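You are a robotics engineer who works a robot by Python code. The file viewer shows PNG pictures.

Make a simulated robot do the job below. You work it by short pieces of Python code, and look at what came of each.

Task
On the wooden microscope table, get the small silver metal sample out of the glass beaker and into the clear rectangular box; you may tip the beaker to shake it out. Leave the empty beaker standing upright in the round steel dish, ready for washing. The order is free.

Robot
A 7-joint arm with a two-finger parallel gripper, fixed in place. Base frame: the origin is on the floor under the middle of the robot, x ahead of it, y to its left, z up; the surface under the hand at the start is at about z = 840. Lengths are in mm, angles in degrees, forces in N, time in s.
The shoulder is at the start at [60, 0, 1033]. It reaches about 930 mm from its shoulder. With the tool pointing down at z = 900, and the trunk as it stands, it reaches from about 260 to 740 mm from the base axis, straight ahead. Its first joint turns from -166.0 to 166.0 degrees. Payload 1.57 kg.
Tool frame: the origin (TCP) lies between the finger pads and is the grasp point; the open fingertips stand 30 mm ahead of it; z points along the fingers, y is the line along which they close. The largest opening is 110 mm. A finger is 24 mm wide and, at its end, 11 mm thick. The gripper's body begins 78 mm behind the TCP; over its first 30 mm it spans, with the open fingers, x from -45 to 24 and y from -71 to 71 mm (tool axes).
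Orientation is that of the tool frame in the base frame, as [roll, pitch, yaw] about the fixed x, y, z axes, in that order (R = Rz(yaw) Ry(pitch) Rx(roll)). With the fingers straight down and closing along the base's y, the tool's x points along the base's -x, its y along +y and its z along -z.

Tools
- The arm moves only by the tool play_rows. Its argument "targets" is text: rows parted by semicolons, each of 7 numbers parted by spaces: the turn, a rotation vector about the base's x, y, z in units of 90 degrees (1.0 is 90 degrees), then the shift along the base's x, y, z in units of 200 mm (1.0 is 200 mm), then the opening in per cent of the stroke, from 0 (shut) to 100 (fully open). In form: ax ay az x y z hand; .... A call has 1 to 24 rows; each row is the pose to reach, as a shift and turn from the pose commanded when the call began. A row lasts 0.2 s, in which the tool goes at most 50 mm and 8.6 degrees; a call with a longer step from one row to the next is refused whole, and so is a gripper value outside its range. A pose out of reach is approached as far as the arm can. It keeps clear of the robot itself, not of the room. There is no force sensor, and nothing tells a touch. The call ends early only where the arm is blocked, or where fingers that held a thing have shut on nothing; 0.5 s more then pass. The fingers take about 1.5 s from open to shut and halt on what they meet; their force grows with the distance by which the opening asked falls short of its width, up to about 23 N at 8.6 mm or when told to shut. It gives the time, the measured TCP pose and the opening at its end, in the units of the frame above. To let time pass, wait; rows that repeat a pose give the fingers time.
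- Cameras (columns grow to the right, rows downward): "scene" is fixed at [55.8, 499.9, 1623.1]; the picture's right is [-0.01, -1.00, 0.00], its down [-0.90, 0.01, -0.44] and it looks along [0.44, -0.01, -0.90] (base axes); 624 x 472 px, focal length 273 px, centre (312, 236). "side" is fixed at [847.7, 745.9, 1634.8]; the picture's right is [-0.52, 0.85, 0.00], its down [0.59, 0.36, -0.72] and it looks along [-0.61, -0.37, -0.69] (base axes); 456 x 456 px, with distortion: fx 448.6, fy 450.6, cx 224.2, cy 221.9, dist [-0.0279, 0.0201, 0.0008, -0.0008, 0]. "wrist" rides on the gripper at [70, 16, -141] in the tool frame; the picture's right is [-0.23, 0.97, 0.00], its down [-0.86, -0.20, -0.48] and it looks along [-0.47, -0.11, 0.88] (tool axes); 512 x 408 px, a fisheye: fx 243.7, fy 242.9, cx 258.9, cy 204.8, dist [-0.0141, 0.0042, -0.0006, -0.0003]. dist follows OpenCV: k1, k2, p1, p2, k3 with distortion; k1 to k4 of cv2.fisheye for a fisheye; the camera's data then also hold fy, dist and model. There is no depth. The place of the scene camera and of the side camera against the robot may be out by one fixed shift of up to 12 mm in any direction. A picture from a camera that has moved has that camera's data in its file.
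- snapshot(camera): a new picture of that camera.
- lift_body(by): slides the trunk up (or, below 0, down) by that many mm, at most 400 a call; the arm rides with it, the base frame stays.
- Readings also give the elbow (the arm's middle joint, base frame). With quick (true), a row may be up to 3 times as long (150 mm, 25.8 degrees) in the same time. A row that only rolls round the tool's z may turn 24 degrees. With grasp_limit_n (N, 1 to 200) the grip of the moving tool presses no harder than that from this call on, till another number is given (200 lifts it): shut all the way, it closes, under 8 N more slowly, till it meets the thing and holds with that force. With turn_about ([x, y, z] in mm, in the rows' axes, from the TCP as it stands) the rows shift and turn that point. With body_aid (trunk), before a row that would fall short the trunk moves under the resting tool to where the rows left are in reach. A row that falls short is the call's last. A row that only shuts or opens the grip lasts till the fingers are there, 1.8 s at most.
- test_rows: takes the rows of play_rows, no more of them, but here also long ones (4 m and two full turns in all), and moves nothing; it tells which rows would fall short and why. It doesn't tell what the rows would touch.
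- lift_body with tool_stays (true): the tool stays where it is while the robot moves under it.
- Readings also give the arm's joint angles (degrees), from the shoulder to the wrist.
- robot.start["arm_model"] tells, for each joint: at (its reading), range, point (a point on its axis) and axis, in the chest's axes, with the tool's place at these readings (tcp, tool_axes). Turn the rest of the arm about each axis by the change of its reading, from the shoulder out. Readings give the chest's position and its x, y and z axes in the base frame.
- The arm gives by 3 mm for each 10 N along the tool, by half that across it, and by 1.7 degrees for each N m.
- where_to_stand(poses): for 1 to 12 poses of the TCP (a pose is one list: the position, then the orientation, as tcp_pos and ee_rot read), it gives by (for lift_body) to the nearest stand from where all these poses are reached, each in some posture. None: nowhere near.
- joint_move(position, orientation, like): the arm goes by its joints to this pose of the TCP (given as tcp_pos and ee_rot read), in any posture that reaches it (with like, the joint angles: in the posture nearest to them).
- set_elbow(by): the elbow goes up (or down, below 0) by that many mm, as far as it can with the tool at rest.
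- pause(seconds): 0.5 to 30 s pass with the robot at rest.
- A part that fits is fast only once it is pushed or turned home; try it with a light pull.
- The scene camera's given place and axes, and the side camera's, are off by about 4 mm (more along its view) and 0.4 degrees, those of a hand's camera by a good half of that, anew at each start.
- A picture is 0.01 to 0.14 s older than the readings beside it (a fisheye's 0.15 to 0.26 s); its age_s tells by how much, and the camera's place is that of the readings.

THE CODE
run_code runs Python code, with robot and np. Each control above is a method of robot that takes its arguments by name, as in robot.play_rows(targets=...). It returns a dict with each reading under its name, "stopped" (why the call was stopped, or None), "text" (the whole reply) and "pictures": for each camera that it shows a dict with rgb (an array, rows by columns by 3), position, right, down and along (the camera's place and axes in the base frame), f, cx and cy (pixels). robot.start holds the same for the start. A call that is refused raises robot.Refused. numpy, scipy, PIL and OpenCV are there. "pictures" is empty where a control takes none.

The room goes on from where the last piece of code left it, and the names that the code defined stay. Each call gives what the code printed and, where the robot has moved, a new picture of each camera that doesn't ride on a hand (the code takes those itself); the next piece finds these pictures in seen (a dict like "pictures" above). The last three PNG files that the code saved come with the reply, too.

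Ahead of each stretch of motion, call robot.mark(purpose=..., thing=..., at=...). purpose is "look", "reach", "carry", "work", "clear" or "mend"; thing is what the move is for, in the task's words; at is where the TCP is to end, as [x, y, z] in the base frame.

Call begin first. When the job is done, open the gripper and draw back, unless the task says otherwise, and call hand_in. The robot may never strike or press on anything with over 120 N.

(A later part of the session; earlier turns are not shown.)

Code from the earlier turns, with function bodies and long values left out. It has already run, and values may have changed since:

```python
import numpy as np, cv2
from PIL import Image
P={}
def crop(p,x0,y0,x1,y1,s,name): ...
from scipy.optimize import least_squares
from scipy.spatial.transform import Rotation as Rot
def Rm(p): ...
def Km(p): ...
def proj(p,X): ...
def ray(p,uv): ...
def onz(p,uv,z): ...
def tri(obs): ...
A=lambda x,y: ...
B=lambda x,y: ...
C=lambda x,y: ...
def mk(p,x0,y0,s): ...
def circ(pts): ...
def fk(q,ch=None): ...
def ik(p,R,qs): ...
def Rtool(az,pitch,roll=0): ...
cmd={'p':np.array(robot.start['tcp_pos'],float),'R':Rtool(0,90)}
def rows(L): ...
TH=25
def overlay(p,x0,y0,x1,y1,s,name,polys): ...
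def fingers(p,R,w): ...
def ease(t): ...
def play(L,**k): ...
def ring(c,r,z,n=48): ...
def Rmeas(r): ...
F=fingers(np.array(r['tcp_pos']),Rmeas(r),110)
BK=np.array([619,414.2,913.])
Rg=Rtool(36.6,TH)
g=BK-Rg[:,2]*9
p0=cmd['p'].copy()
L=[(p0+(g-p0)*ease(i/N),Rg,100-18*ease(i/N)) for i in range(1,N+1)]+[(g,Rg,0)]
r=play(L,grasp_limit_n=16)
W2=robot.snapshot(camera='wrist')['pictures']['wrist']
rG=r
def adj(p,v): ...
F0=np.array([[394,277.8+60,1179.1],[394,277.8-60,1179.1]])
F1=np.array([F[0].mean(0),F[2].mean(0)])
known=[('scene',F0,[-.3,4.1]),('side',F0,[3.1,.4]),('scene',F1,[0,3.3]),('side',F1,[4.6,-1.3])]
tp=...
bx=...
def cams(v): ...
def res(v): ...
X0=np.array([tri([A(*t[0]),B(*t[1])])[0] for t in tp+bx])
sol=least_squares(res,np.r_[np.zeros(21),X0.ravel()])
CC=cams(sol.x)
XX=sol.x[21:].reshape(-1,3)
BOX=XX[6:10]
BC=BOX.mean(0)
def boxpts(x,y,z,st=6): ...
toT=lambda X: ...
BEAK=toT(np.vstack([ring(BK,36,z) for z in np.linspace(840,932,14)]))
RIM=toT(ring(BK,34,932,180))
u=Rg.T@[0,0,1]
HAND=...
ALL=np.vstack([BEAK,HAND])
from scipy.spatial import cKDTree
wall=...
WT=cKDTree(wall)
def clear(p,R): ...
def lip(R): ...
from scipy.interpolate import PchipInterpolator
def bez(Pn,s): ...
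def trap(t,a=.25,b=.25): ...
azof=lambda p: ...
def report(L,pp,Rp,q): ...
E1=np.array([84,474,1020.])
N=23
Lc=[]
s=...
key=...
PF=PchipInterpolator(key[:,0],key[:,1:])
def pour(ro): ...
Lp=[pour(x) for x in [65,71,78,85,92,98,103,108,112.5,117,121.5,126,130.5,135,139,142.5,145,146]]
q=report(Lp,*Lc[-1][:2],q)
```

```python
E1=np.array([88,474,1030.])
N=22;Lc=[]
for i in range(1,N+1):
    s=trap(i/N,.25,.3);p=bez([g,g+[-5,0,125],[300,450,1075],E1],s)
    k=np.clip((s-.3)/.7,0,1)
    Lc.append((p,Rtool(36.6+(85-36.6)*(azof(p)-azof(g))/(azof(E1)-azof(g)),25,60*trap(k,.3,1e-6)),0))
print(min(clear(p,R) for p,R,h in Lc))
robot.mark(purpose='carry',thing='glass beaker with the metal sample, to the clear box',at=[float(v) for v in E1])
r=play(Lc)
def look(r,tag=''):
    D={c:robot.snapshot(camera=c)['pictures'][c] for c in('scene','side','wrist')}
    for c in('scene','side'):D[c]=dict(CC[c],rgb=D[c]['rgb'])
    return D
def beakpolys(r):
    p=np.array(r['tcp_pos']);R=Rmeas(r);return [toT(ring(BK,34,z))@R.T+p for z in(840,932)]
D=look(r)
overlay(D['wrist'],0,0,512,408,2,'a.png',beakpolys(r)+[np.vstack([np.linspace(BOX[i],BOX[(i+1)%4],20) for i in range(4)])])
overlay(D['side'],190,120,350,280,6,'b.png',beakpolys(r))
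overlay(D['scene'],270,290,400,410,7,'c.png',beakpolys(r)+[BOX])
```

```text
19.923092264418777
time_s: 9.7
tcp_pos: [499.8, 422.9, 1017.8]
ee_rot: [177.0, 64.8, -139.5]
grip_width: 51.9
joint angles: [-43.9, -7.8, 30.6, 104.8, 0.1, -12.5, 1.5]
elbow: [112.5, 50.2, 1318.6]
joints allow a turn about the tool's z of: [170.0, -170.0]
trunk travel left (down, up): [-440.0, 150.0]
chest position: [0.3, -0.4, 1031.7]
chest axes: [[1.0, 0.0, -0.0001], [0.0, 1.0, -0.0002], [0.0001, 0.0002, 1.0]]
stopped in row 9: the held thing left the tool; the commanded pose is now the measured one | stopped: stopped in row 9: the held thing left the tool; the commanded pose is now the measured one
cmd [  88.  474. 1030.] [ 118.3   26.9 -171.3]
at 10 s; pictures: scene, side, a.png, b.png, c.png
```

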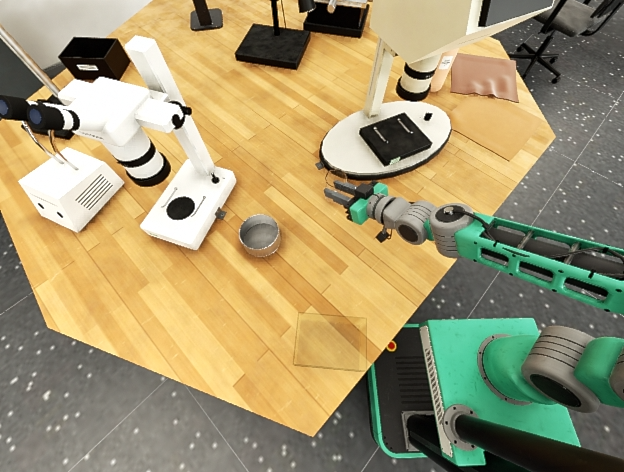

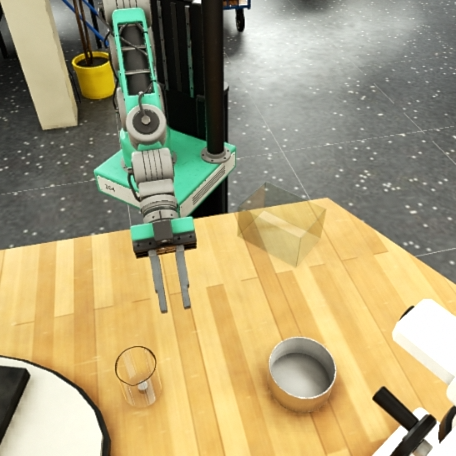

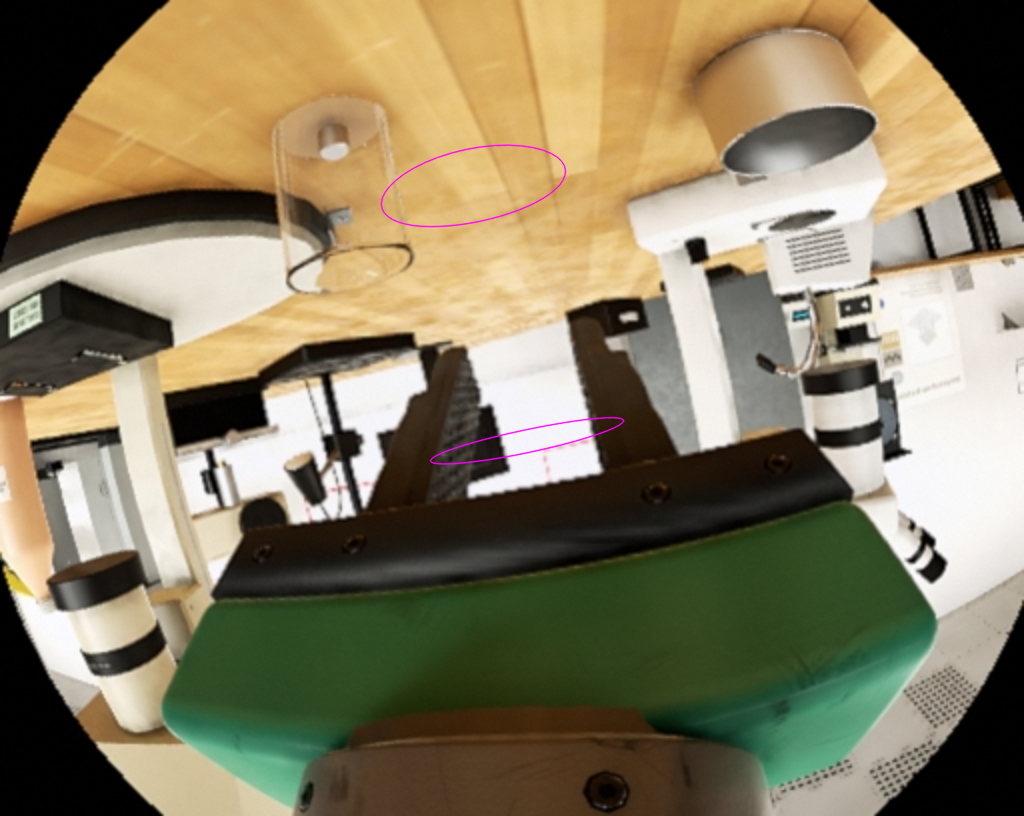

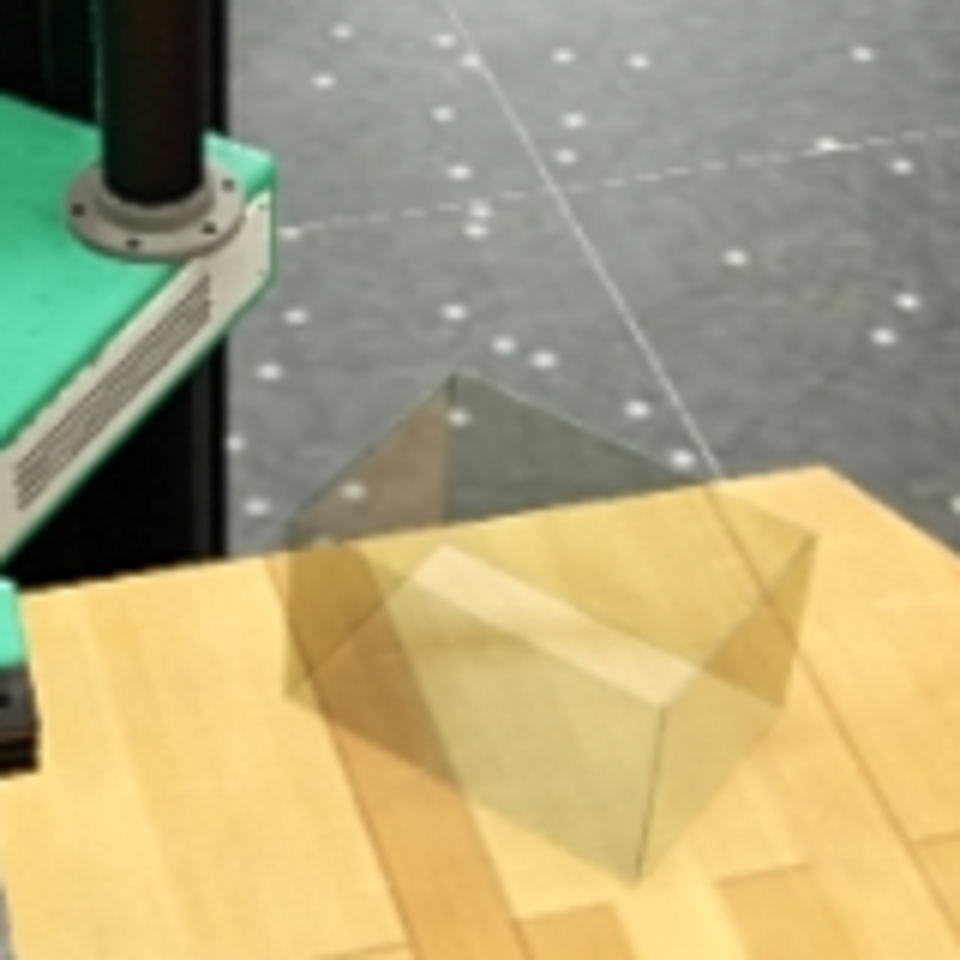

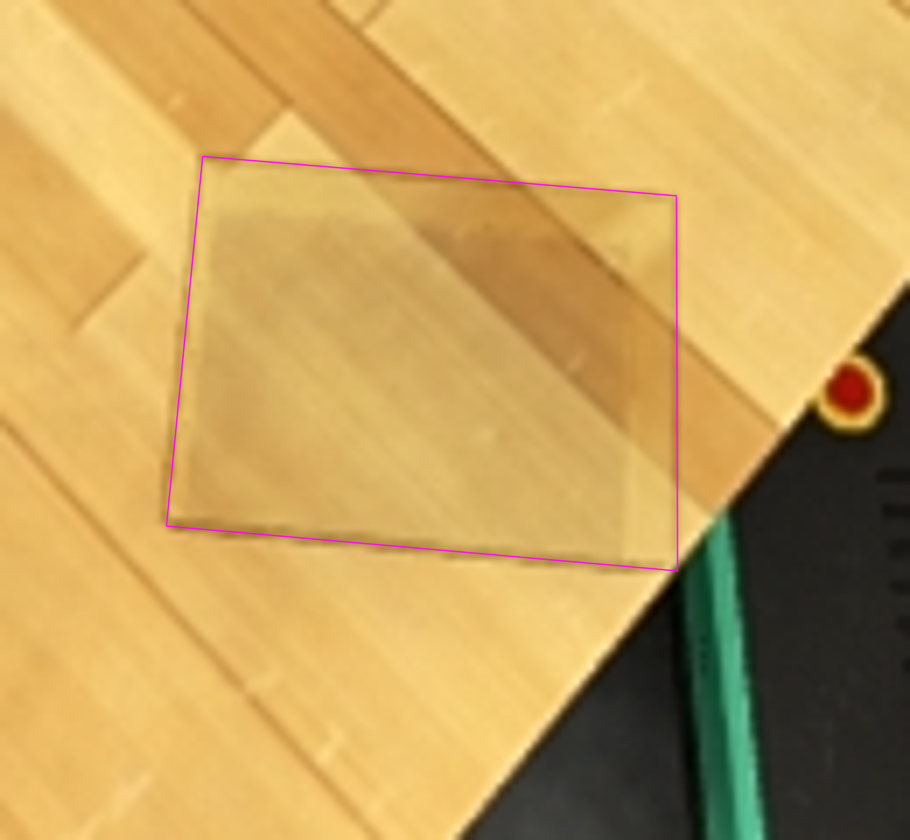

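```python
rs=robot.snapshot(camera='wrist');print({k:v for k,v in rs.items() if k!='pictures'})
W3=rs['pictures']['wrist'];print({k:v for k,v in W3.items() if k!='rgb'});print({k:v for k,v in D['wrist'].items() if k!='rgb'})
Fg=fingers(np.array(rG['tcp_pos']),Rmeas(rG),70.3)
overlay(W2,170,65,350,255,6,'a.png',Fg+beakpolys(rG))
crop(W2,170,65,350,255,6,'b.png')
crop(W3,0,0,512,408,2,'c.png')
```

```text
{'stopped': None, 'text': 'taken', 'taken': ''}
{'position': array([ 372.1,  327. , 1014.5]), 'right': array([-0.5922,  0.7731,  0.2273]), 'down': array([ 0.1003, -0.2091,  0.9727]), 'along': array([0.7995, 0.5989, 0.0463]), 'f': 243.7, 'cx': 258.9, 'cy': 204.8, 'fy': 242.9, 'dist': array([-0.0141,  0.0042, -0.0006, -0.0003]), 'model': 'fisheye', 'age_s': 0.158}
{'position': array([ 371.6,  327.1, 1014.9]), 'right': array([-0.592 ,  0.7731,  0.2277]), 'down': array([ 0.1004, -0.2096,  0.9726]), 'along': array([0.7997, 0.5987, 0.0465]), 'f': 243.7, 'cx': 258.9, 'cy': 204.8, 'fy': 242.9, 'dist': array([-0.0141,  0.0042, -0.0006, -0.0003]), 'model': 'fisheye', 'age_s': 0.176}
at 11 s; pictures: a.png, b.png, c.png
```

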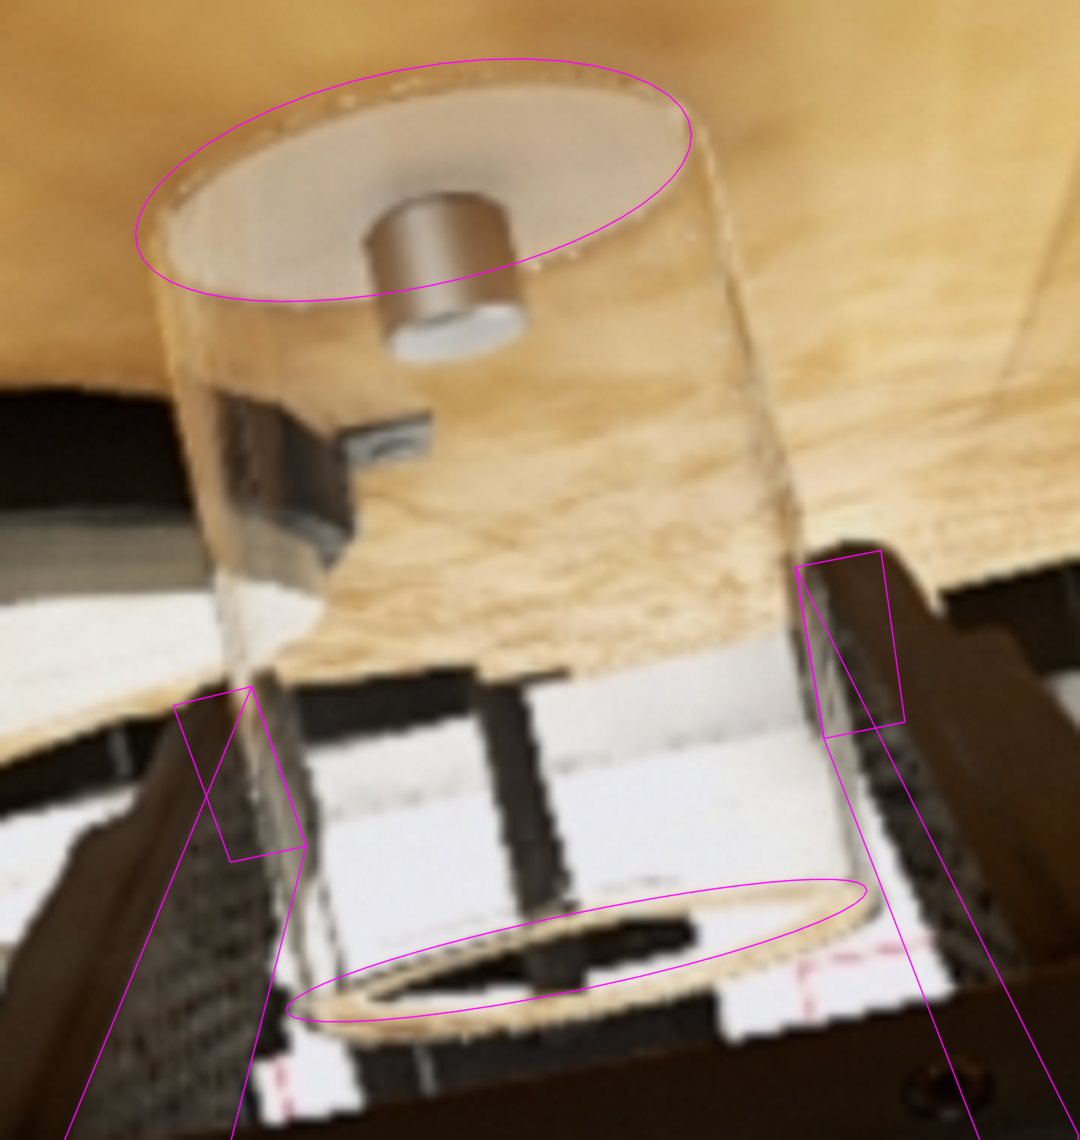

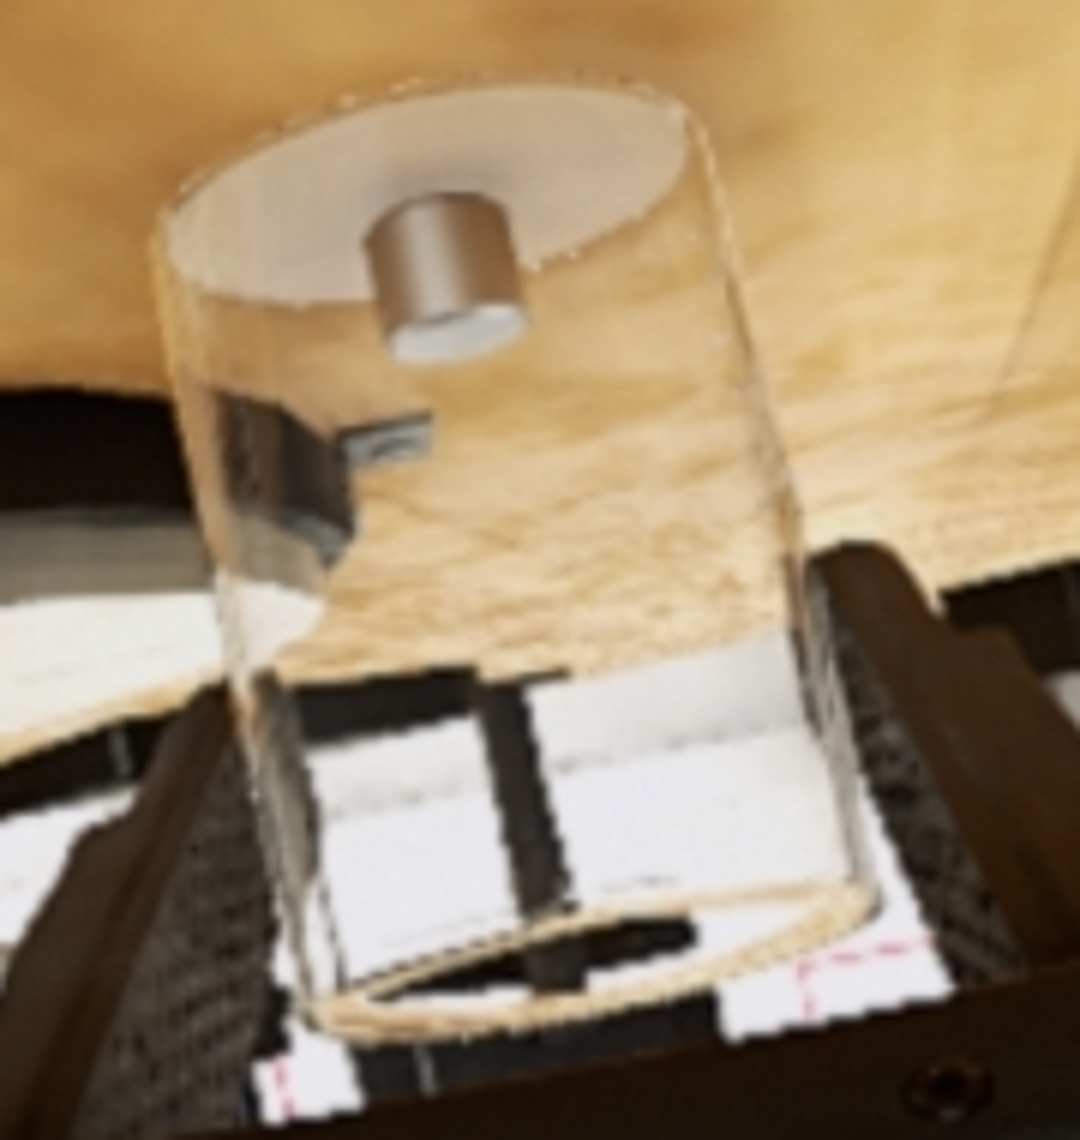

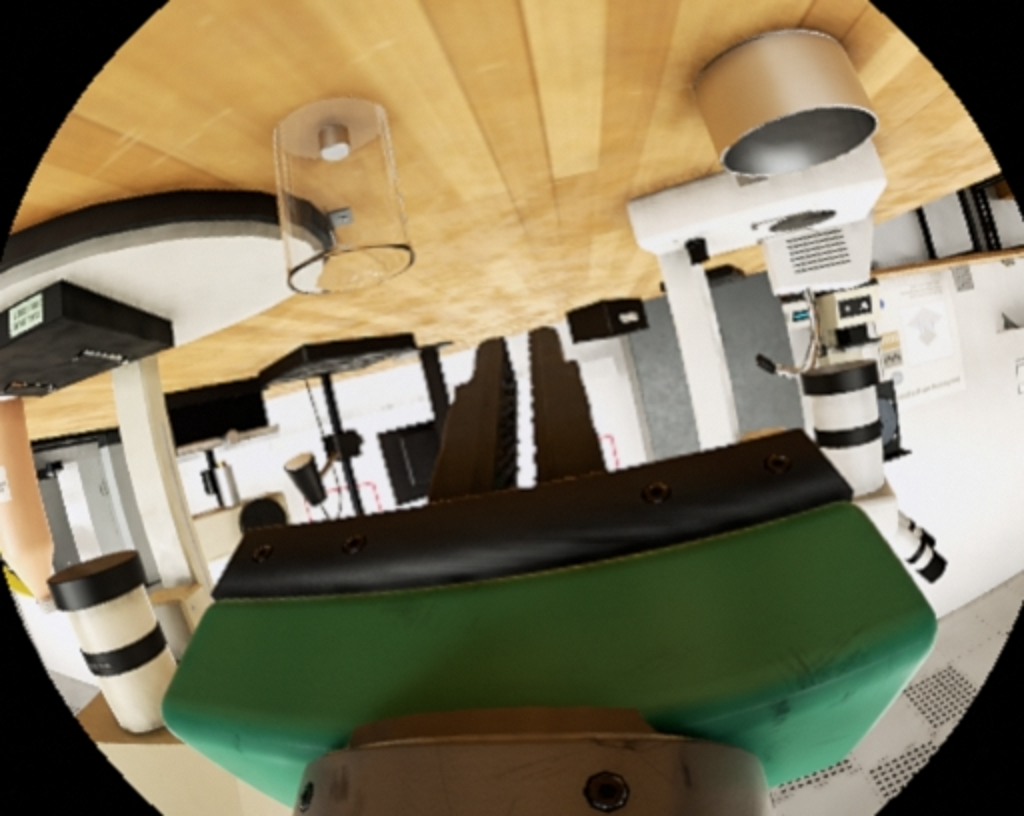

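```python
D=look(r)
def rimfit(p,c0,z=932.5):
    G=p['rgb'].astype(np.float32).mean(2);out=[]
    for t in np.radians(np.arange(0,360,6)):
        rr=np.linspace(27,43,65);X=np.c_[c0[0]+rr*np.cos(t),c0[1]+rr*np.sin(t),np.full(65,z)];uv=proj(p,X).astype(np.float32)
        v=cv2.remap(G,uv[:,0][None],uv[:,1][None],cv2.INTER_CUBIC)[0];out.append(X[v.argmin()])
    out=np.array(out);f=least_squares(lambda v:np.hypot(*(out[:,:2]-v[:2]).T)-v[2],[*c0,34],loss='soft_l1',f_scale=.4)
    return f.x.round(1),f.fun[:12].round(1)
print('start',rimfit(CC['side'],(620,414)))
print('grasp',rimfit(dict(CC['side'],rgb=s['rgb']) if isinstance(s,dict) else CC['side'],(620,414)))
print('now',rimfit(D['side'],(608,416)))
crop(D['side'],95,335,175,420,12,'a.png')
overlay(D['wrist'],120,35,225,160,8,'b.png',[ring((608,416),34,933),ring((608,416),34,841)])
overlay(D['wrist'],335,5,450,100,8,'c.png',[ring((443,656),60,892.5),ring((443,656),58,840)])
```

```text
start (array([619.4, 412.9,  34.4]), array([-0. , -0.2, -0.1,  0.5,  1.3,  2.4,  3. ,  2. ,  1.6,  0.6,  0.1,
       -0.2]))
grasp (array([619.4, 412.9,  34.4]), array([-0. , -0.2, -0.1,  0.5,  1.3,  2.4,  3. ,  2. ,  1.6,  0.6,  0.1,
       -0.2]))
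now (array([607.5, 413.9,  34.4]), array([-0.1, -0.2,  0.3,  1.2,  2.1,  2.6,  2.5,  1.1,  0.7,  0.3, -0.1,
       -0.3]))
at 11 s; pictures: a.png, b.png, c.png
```

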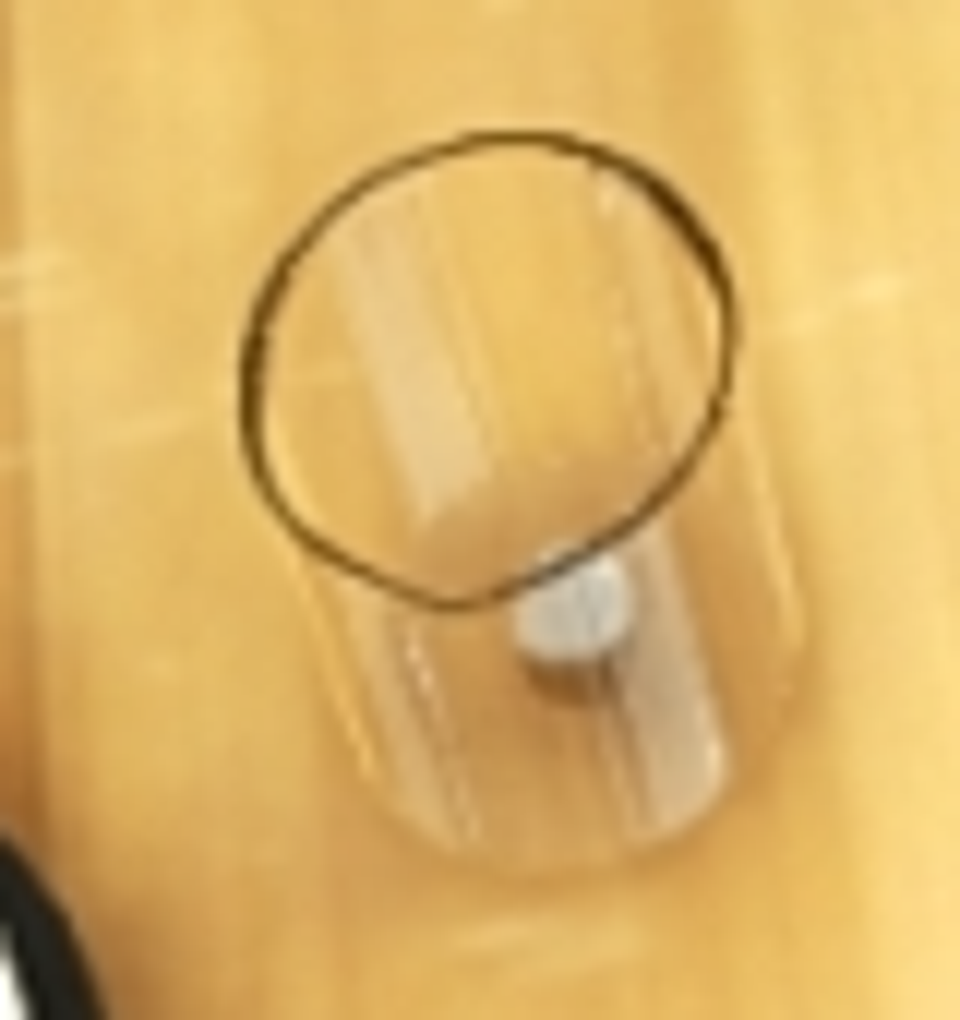

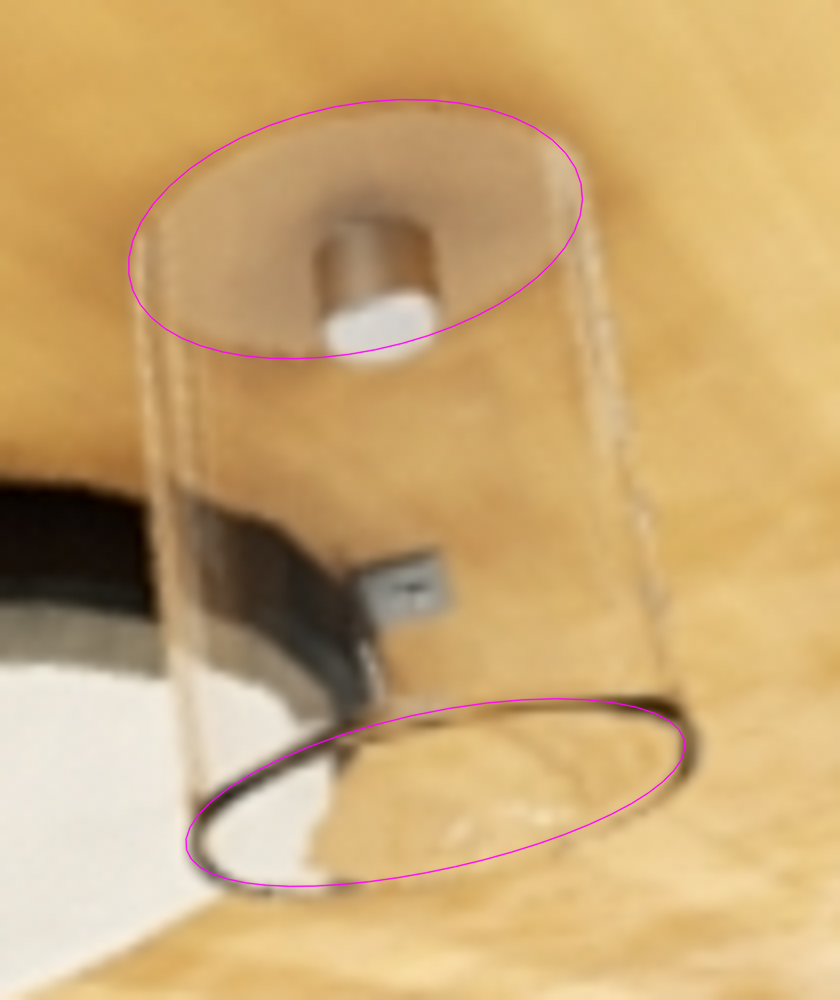

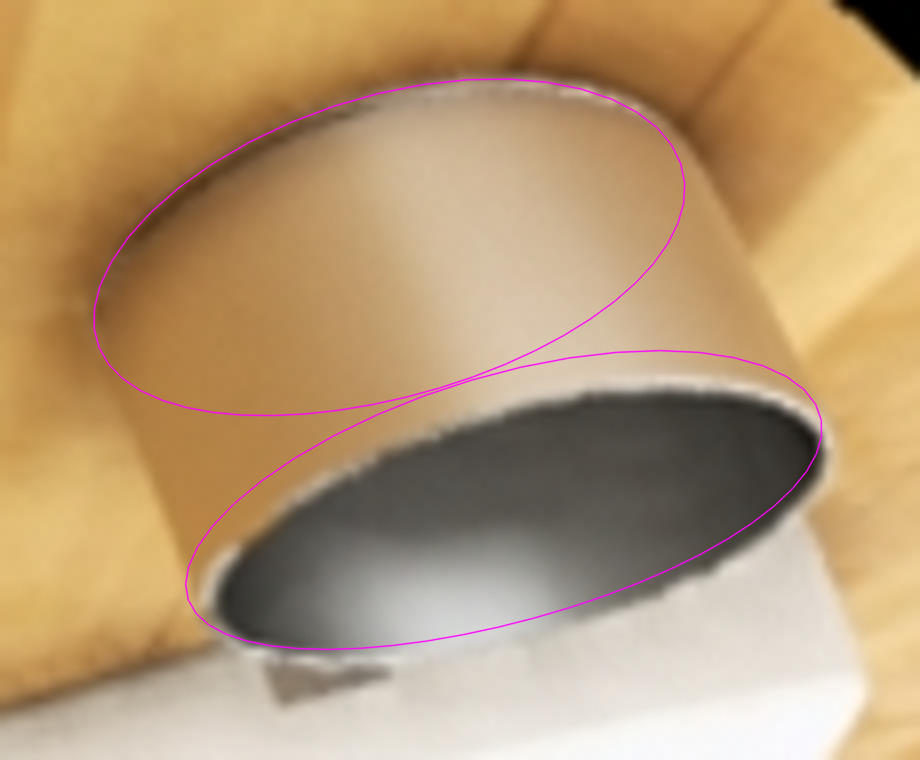

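```python
def play(L,**k):
    r=robot.play_rows(targets=rows(L),**k)
    if r['stopped']: cmd['p']=np.array(r['tcp_pos'],float);cmd['R']=Rmeas(r)
    else: cmd['p']=np.array(L[-1][0],float);cmd['R']=L[-1][1]
    print({k:r[k] for k in('time_s','tcp_pos','ee_rot','grip_width','joint angles','stopped')});print('cmd',cmd['p'].round(1),Rot.from_matrix(cmd['R']).as_euler('xyz',degrees=True).round(1))
    return r
cmd['p']=np.array(r['tcp_pos'],float);cmd['R']=Rmeas(r)
def slerp(Ra,Rb,s): return Rot.from_rotvec(Rot.from_matrix(Rb@Ra.T).as_rotvec()*s).as_matrix()@Ra
BK=np.array([607.3,415.2,911.5]);Rg=Rtool(37,TH);g=BK-Rg[:,2]*3
p0,R0=cmd['p'].copy(),cmd['R'].copy();N=17;L=[]
BT=cKDTree(np.vstack([ring(BK,35.5,z,90) for z in np.linspace(840,934,30)]))
FO=np.vstack([boxpts((-12,12),(46,62),(-78,30),3),boxpts((-12,12),(-62,-46),(-78,30),3)]);FC=boxpts((-12,12),(-62,62),(-78,30),3)
for i in range(1,N+1):
    s=ease(i/N);p=bez([p0,g-Rg[:,2]*95+[0,0,35],g-Rg[:,2]*75+[0,0,25],g-Rg[:,2]*45+[0,0,10],g],s);R=slerp(R0,Rg,min(1,s*1.6))
    L.append((p,R,84));print(i,p.round(),round(BT.query(FO@R.T+p)[0].min()),round(BT.query(FC@R.T+p)[0].min()))
assert min(BT.query(FO@R.T+p)[0].min() for p,R,h in L)>8 and min(BT.query(FC@R.T+p)[0].min() for p,R,h in L[:9])>8
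robot.mark(purpose='mend',thing='glass beaker',at=[float(v) for v in g])
r=play(L+[(g,Rg,0)],grasp_limit_n=200);rG=r
D=look(r)
overlay(D['wrist'],170,65,350,255,5,'a.png',fingers(np.array(r['tcp_pos']),Rmeas(r),r['grip_width'])+beakpolys(r))
crop(D['side'],80,290,200,425,7,'b.png')
print(rimfit(D['side'],BK[:2]))
```

```text
1 [ 501.  421. 1017.] 60 60
2 [ 505.  414. 1013.] 57 57
3 [ 511.  406. 1008.] 54 54
4 [ 518.  396. 1002.] 49 49
5 [526. 388. 995.] 43 43
6 [533. 383. 988.] 38 36
7 [541. 379. 979.] 33 27
8 [549. 379. 971.] 27 17
9 [557. 381. 962.] 22 6
10 [565. 385. 953.] 17 1
11 [573. 390. 945.] 12 0
12 [581. 395. 936.] 10 0
13 [588. 401. 929.] 10 0
14 [595. 406. 922.] 11 0
15 [600. 410. 917.] 11 0
16 [604. 413. 914.] 11 0
17 [605. 414. 913.] 11 0
Traceback (most recent call last):
  File "code14", line 17, in <module>
    assert min(BT.query(FO@R.T+p)[0].min() for p,R,h in L)>8 and min(BT.query(FC@R.T+p)[0].min() for p,R,h in L[:9])>8
           ^^^^^^^^^^^^^^^^^^^^^^^^^^^^^^^^^^^^^^^^^^^^^^^^^^^^^^^^^^^^^^^^^^^^^^^^^^^^^^^^^^^^^^^^^^^^^^^^^^^^^^^^^^^
AssertionError
at 11 s; pictures: none, as the robot has not moved
```

```python
N=18;L=[]
for i in range(1,N+1):
    s=ease(i/N);p=bez([p0,g-Rg[:,2]*95+[0,0,35],g-Rg[:,2]*75+[0,0,25],g-Rg[:,2]*45+[0,0,10],g],s);R=slerp(R0,Rg,min(1,s*1.6))
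    L.append((p,R,84))
assert min(BT.query(FO@R.T+p)[0].min() for p,R,h in L)>8 and min(BT.query(FC@R.T+p)[0].min() for p,R,h in L[:9])>8
robot.mark(purpose='mend',thing='glass beaker',at=[float(v) for v in g])
r=play(L+[(g,Rg,0)],grasp_limit_n=200);rG=r
D=look(r);DG=D
overlay(D['wrist'],170,65,350,255,5,'a.png',fingers(np.array(r['tcp_pos']),Rmeas(r),r['grip_width'])+beakpolys(r))
crop(D['side'],80,290,200,425,7,'b.png')
print(rimfit(D['side'],BK[:2]))
```

```text
{'time_s': 16.4, 'tcp_pos': [605.0, 413.8, 911.7], 'ee_rot': [-179.7, 65.2, -142.7], 'grip_width': 70.0, 'joint angles': [-37.3, 14.7, 34.4, 87.7, 0.4, -21.8, 0.1], 'stopped': None}
cmd [605.1 413.6 912.8] [-180.   65. -143.]
(array([606.5, 415.2,  34.6]), array([-0.5, -0.5, -0.5,  0.2,  1.2,  2.7,  2.6,  1.6,  0.5,  0.2, -0.4,
       -0.5]))
at 16 s; pictures: scene, side, a.png, b.png
```

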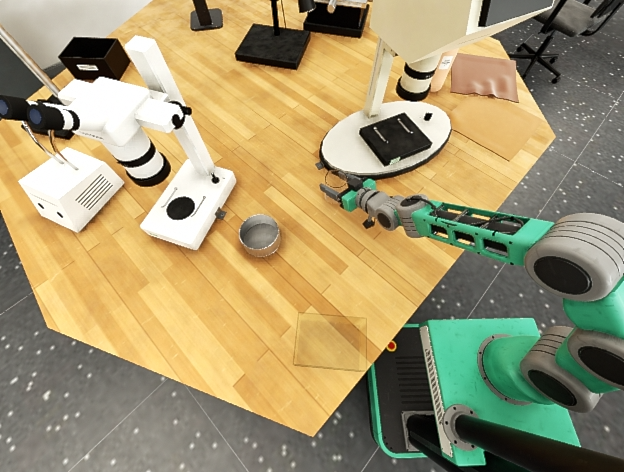

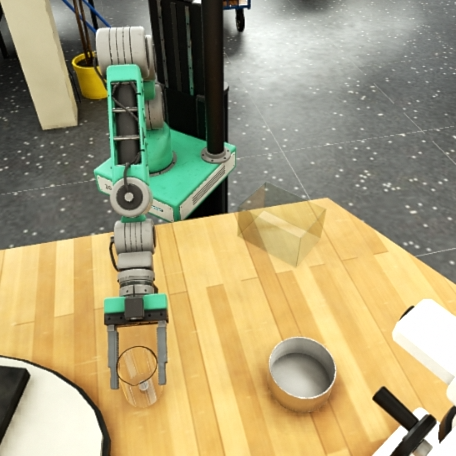

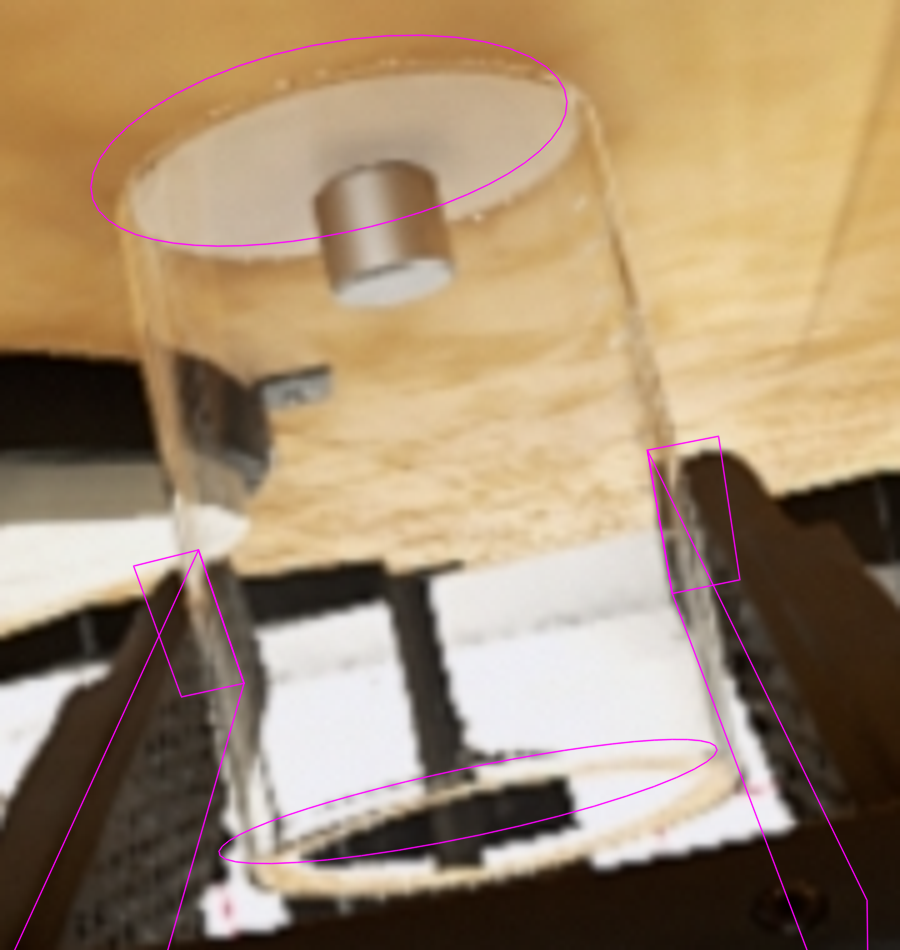

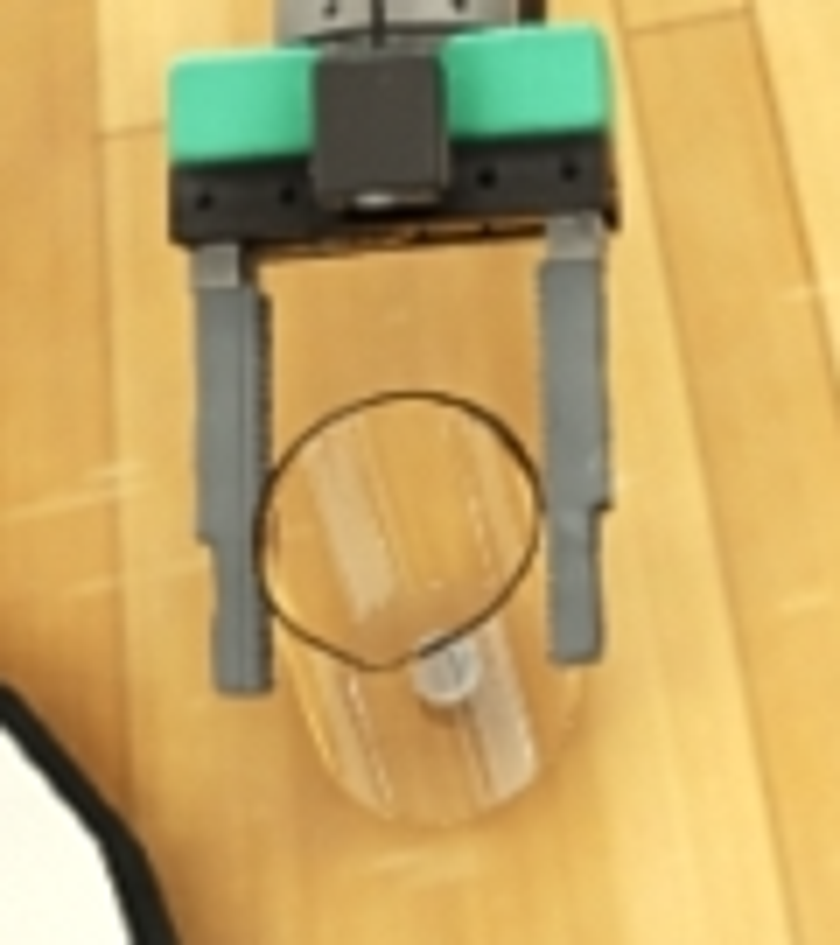

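```python
up=g+[0,0,45]
robot.mark(purpose='carry',thing='glass beaker with the metal sample',at=[float(v) for v in up])
r=play([(g+(up-g)*ease(i/6),Rg,0) for i in range(1,7)])
D=look(r)
def pair(a,b,box,s,name):
    x0,y0,x1,y1=box
    Image.fromarray(np.hstack([a['rgb'][y0:y1,x0:x1],b['rgb'][y0:y1,x0:x1]]).astype(np.uint8)).resize((2*(x1-x0)*s,(y1-y0)*s),Image.BICUBIC).save(name)
pair(DG['wrist'],D['wrist'],(180,65,340,255),4,'a.png')
```

```text
{'time_s': 18.0, 'tcp_pos': [604.2, 413.8, 958.8], 'ee_rot': [-179.6, 65.2, -142.6], 'grip_width': 70.0, 'joint angles': [-37.4, 10.2, 32.1, 89.0, 0.4, -16.4, 0.1], 'stopped': None}
cmd [605.1 413.6 957.8] [-180.   65. -143.]
at 18 s; pictures: scene, side, a.png
```

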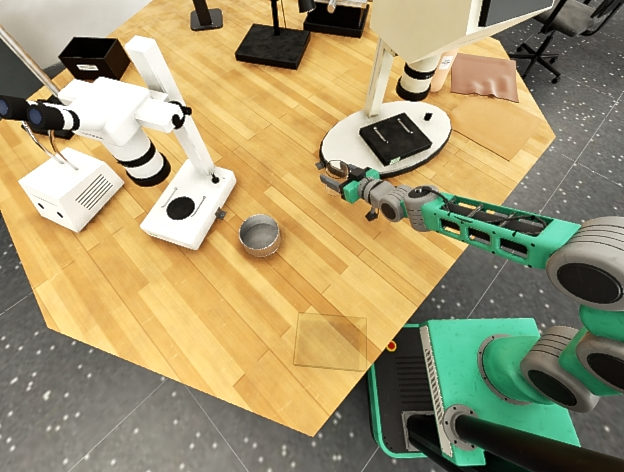

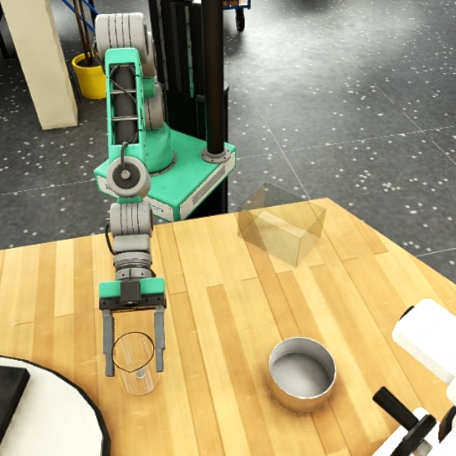

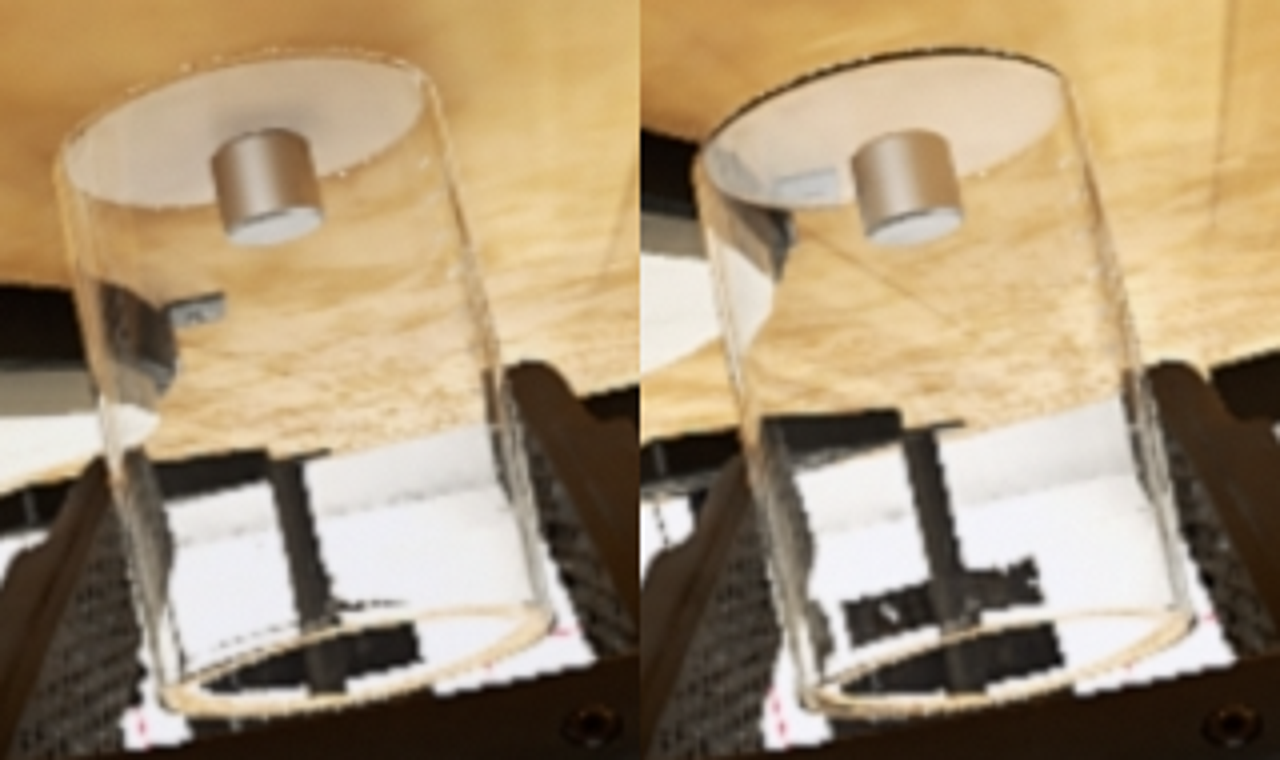

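```python
BEAK=toT(np.vstack([ring(BK,36,z) for z in np.linspace(840,934,14)]));RIM=toT(ring(BK,34,934,180));u=Rg.T@[0,0,1];ALL=np.vstack([BEAK,HAND])
E1=np.array([88,480,1029.])
N=19;Lc=[]
for i in range(1,N+1):
    s=trap(i/N,.25,.35);p=bez([up,up+[-70,6,70],[290,455,1072],E1],s)
    k=np.clip((s-.3)/.7,0,1)
    Lc.append((p,Rtool(37+(85-37)*(azof(p)-azof(g))/(azof(E1)-azof(g)),25,58*trap(k,.3,1e-6)),0))
q=report(Lc,up,Rg,np.array(r['joint angles']))
assert min(clear(p,R) for p,R,h in Lc)>17
robot.mark(purpose='carry',thing='glass beaker with the metal sample, to the clear box',at=[float(v) for v in E1])
r=play(Lc)
D=look(r)
overlay(D['wrist'],0,0,512,408,2,'a.png',[np.vstack([np.linspace(BOX[i],BOX[(i+1)%4],20) for i in range(4)])])
overlay(D['side'],190,120,350,280,6,'b.png',beakpolys(r))
overlay(D['scene'],270,290,400,410,7,'c.png',[BOX])
```

```text
[603. 414. 959.] [-38.  10.  32.  89.   0. -16.   0.] 0.0 step 2 0.1 tilt 0 clr 222 low 887
[598. 414. 964.] [-38.   9.  32.  90.   0. -16.   0.] 0.0 step 7 0.3 tilt 0 clr 221 low 892
[588. 415. 972.] [-38.   7.  32.  92.   0. -15.   0.] 0.0 step 13 0.6 tilt 0 clr 219 low 900
[571. 417. 983.] [-40.   4.  32.  94.   1. -15.   0.] 0.0 step 20 1.0 tilt 0 clr 212 low 910
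[545. 420. 996.] [-41.  -1.  32.  98.   1. -14.   0.] 0.0 step 29 1.6 tilt 0 clr 193 low 923
[ 513.  424. 1008.] [-44.  -5.  31. 102.   1. -13.   0.] 0.0 step 34 2.1 tilt 0 clr 171 low 935
[ 478.  429. 1019.] [-46. -10.  31. 107.   1. -13.   1.] 0.0 step 37 2.4 tilt 0 clr 150 low 946
[ 439.  434. 1028.] [-50. -15.  31. 111.   1. -12.   4.] 0.0 step 40 3.2 tilt 3 clr 128 low 953
[ 397.  440. 1036.] [-53. -20.  30. 115.   1. -11.  10.] 0.0 step 43 5.2 tilt 8 clr 104 low 958
[ 353.  445. 1041.] [-58. -24.  30. 119.   2. -10.  17.] 0.0 step 45 6.7 tilt 15 clr 88 low 962
[ 308.  452. 1045.] [-63. -28.  29. 123.   2.  -9.  25.] 0.0 step 46 6.8 tilt 21 clr 84 low 964
[ 261.  458. 1046.] [-68. -31.  29. 126.   2.  -9.  33.] 0.0 step 47 6.9 tilt 28 clr 55 low 965
[ 215.  464. 1045.] [-73. -33.  28. 128.   3.  -9.  40.] 0.0 step 46 6.8 tilt 34 clr 33 low 964
[ 176.  469. 1042.] [-78. -34.  28. 129.   3.  -9.  46.] 0.0 step 40 5.8 tilt 40 clr 38 low 963
[ 144.  473. 1039.] [-82. -34.  29. 130.   3.  -9.  51.] 0.0 step 32 4.8 tilt 44 clr 43 low 961
[ 119.  476. 1035.] [-85. -34.  29. 130.   4. -10.  55.] 0.0 step 25 3.7 tilt 48 clr 31 low 959
[ 102.  478. 1032.] [-88. -34.  29. 130.   4. -11.  58.] 0.0 step 18 2.6 tilt 50 clr 22 low 957
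[  91.  480. 1030.] [-89. -33.  30. 130.   4. -11.  60.] 0.0 step 11 1.6 tilt 52 clr 22 low 956
[  88.  480. 1029.] [-89. -33.  30. 130.   4. -11.  61.] 0.0 step 4 0.5 tilt 52 clr 24 low 955
{'time_s': 22.2, 'tcp_pos': [87.6, 478.5, 1030.4], 'ee_rot': [119.0, 28.8, -170.0], 'grip_width': 69.9, 'joint angles': [-89.0, -34.2, 30.3, 130.0, 3.6, -10.9, 60.3], 'stopped': None}
cmd [  88.  480. 1029.] [ 118.8   28.7 -170.2]
at 22 s; pictures: scene, side, a.png, b.png, c.png
```

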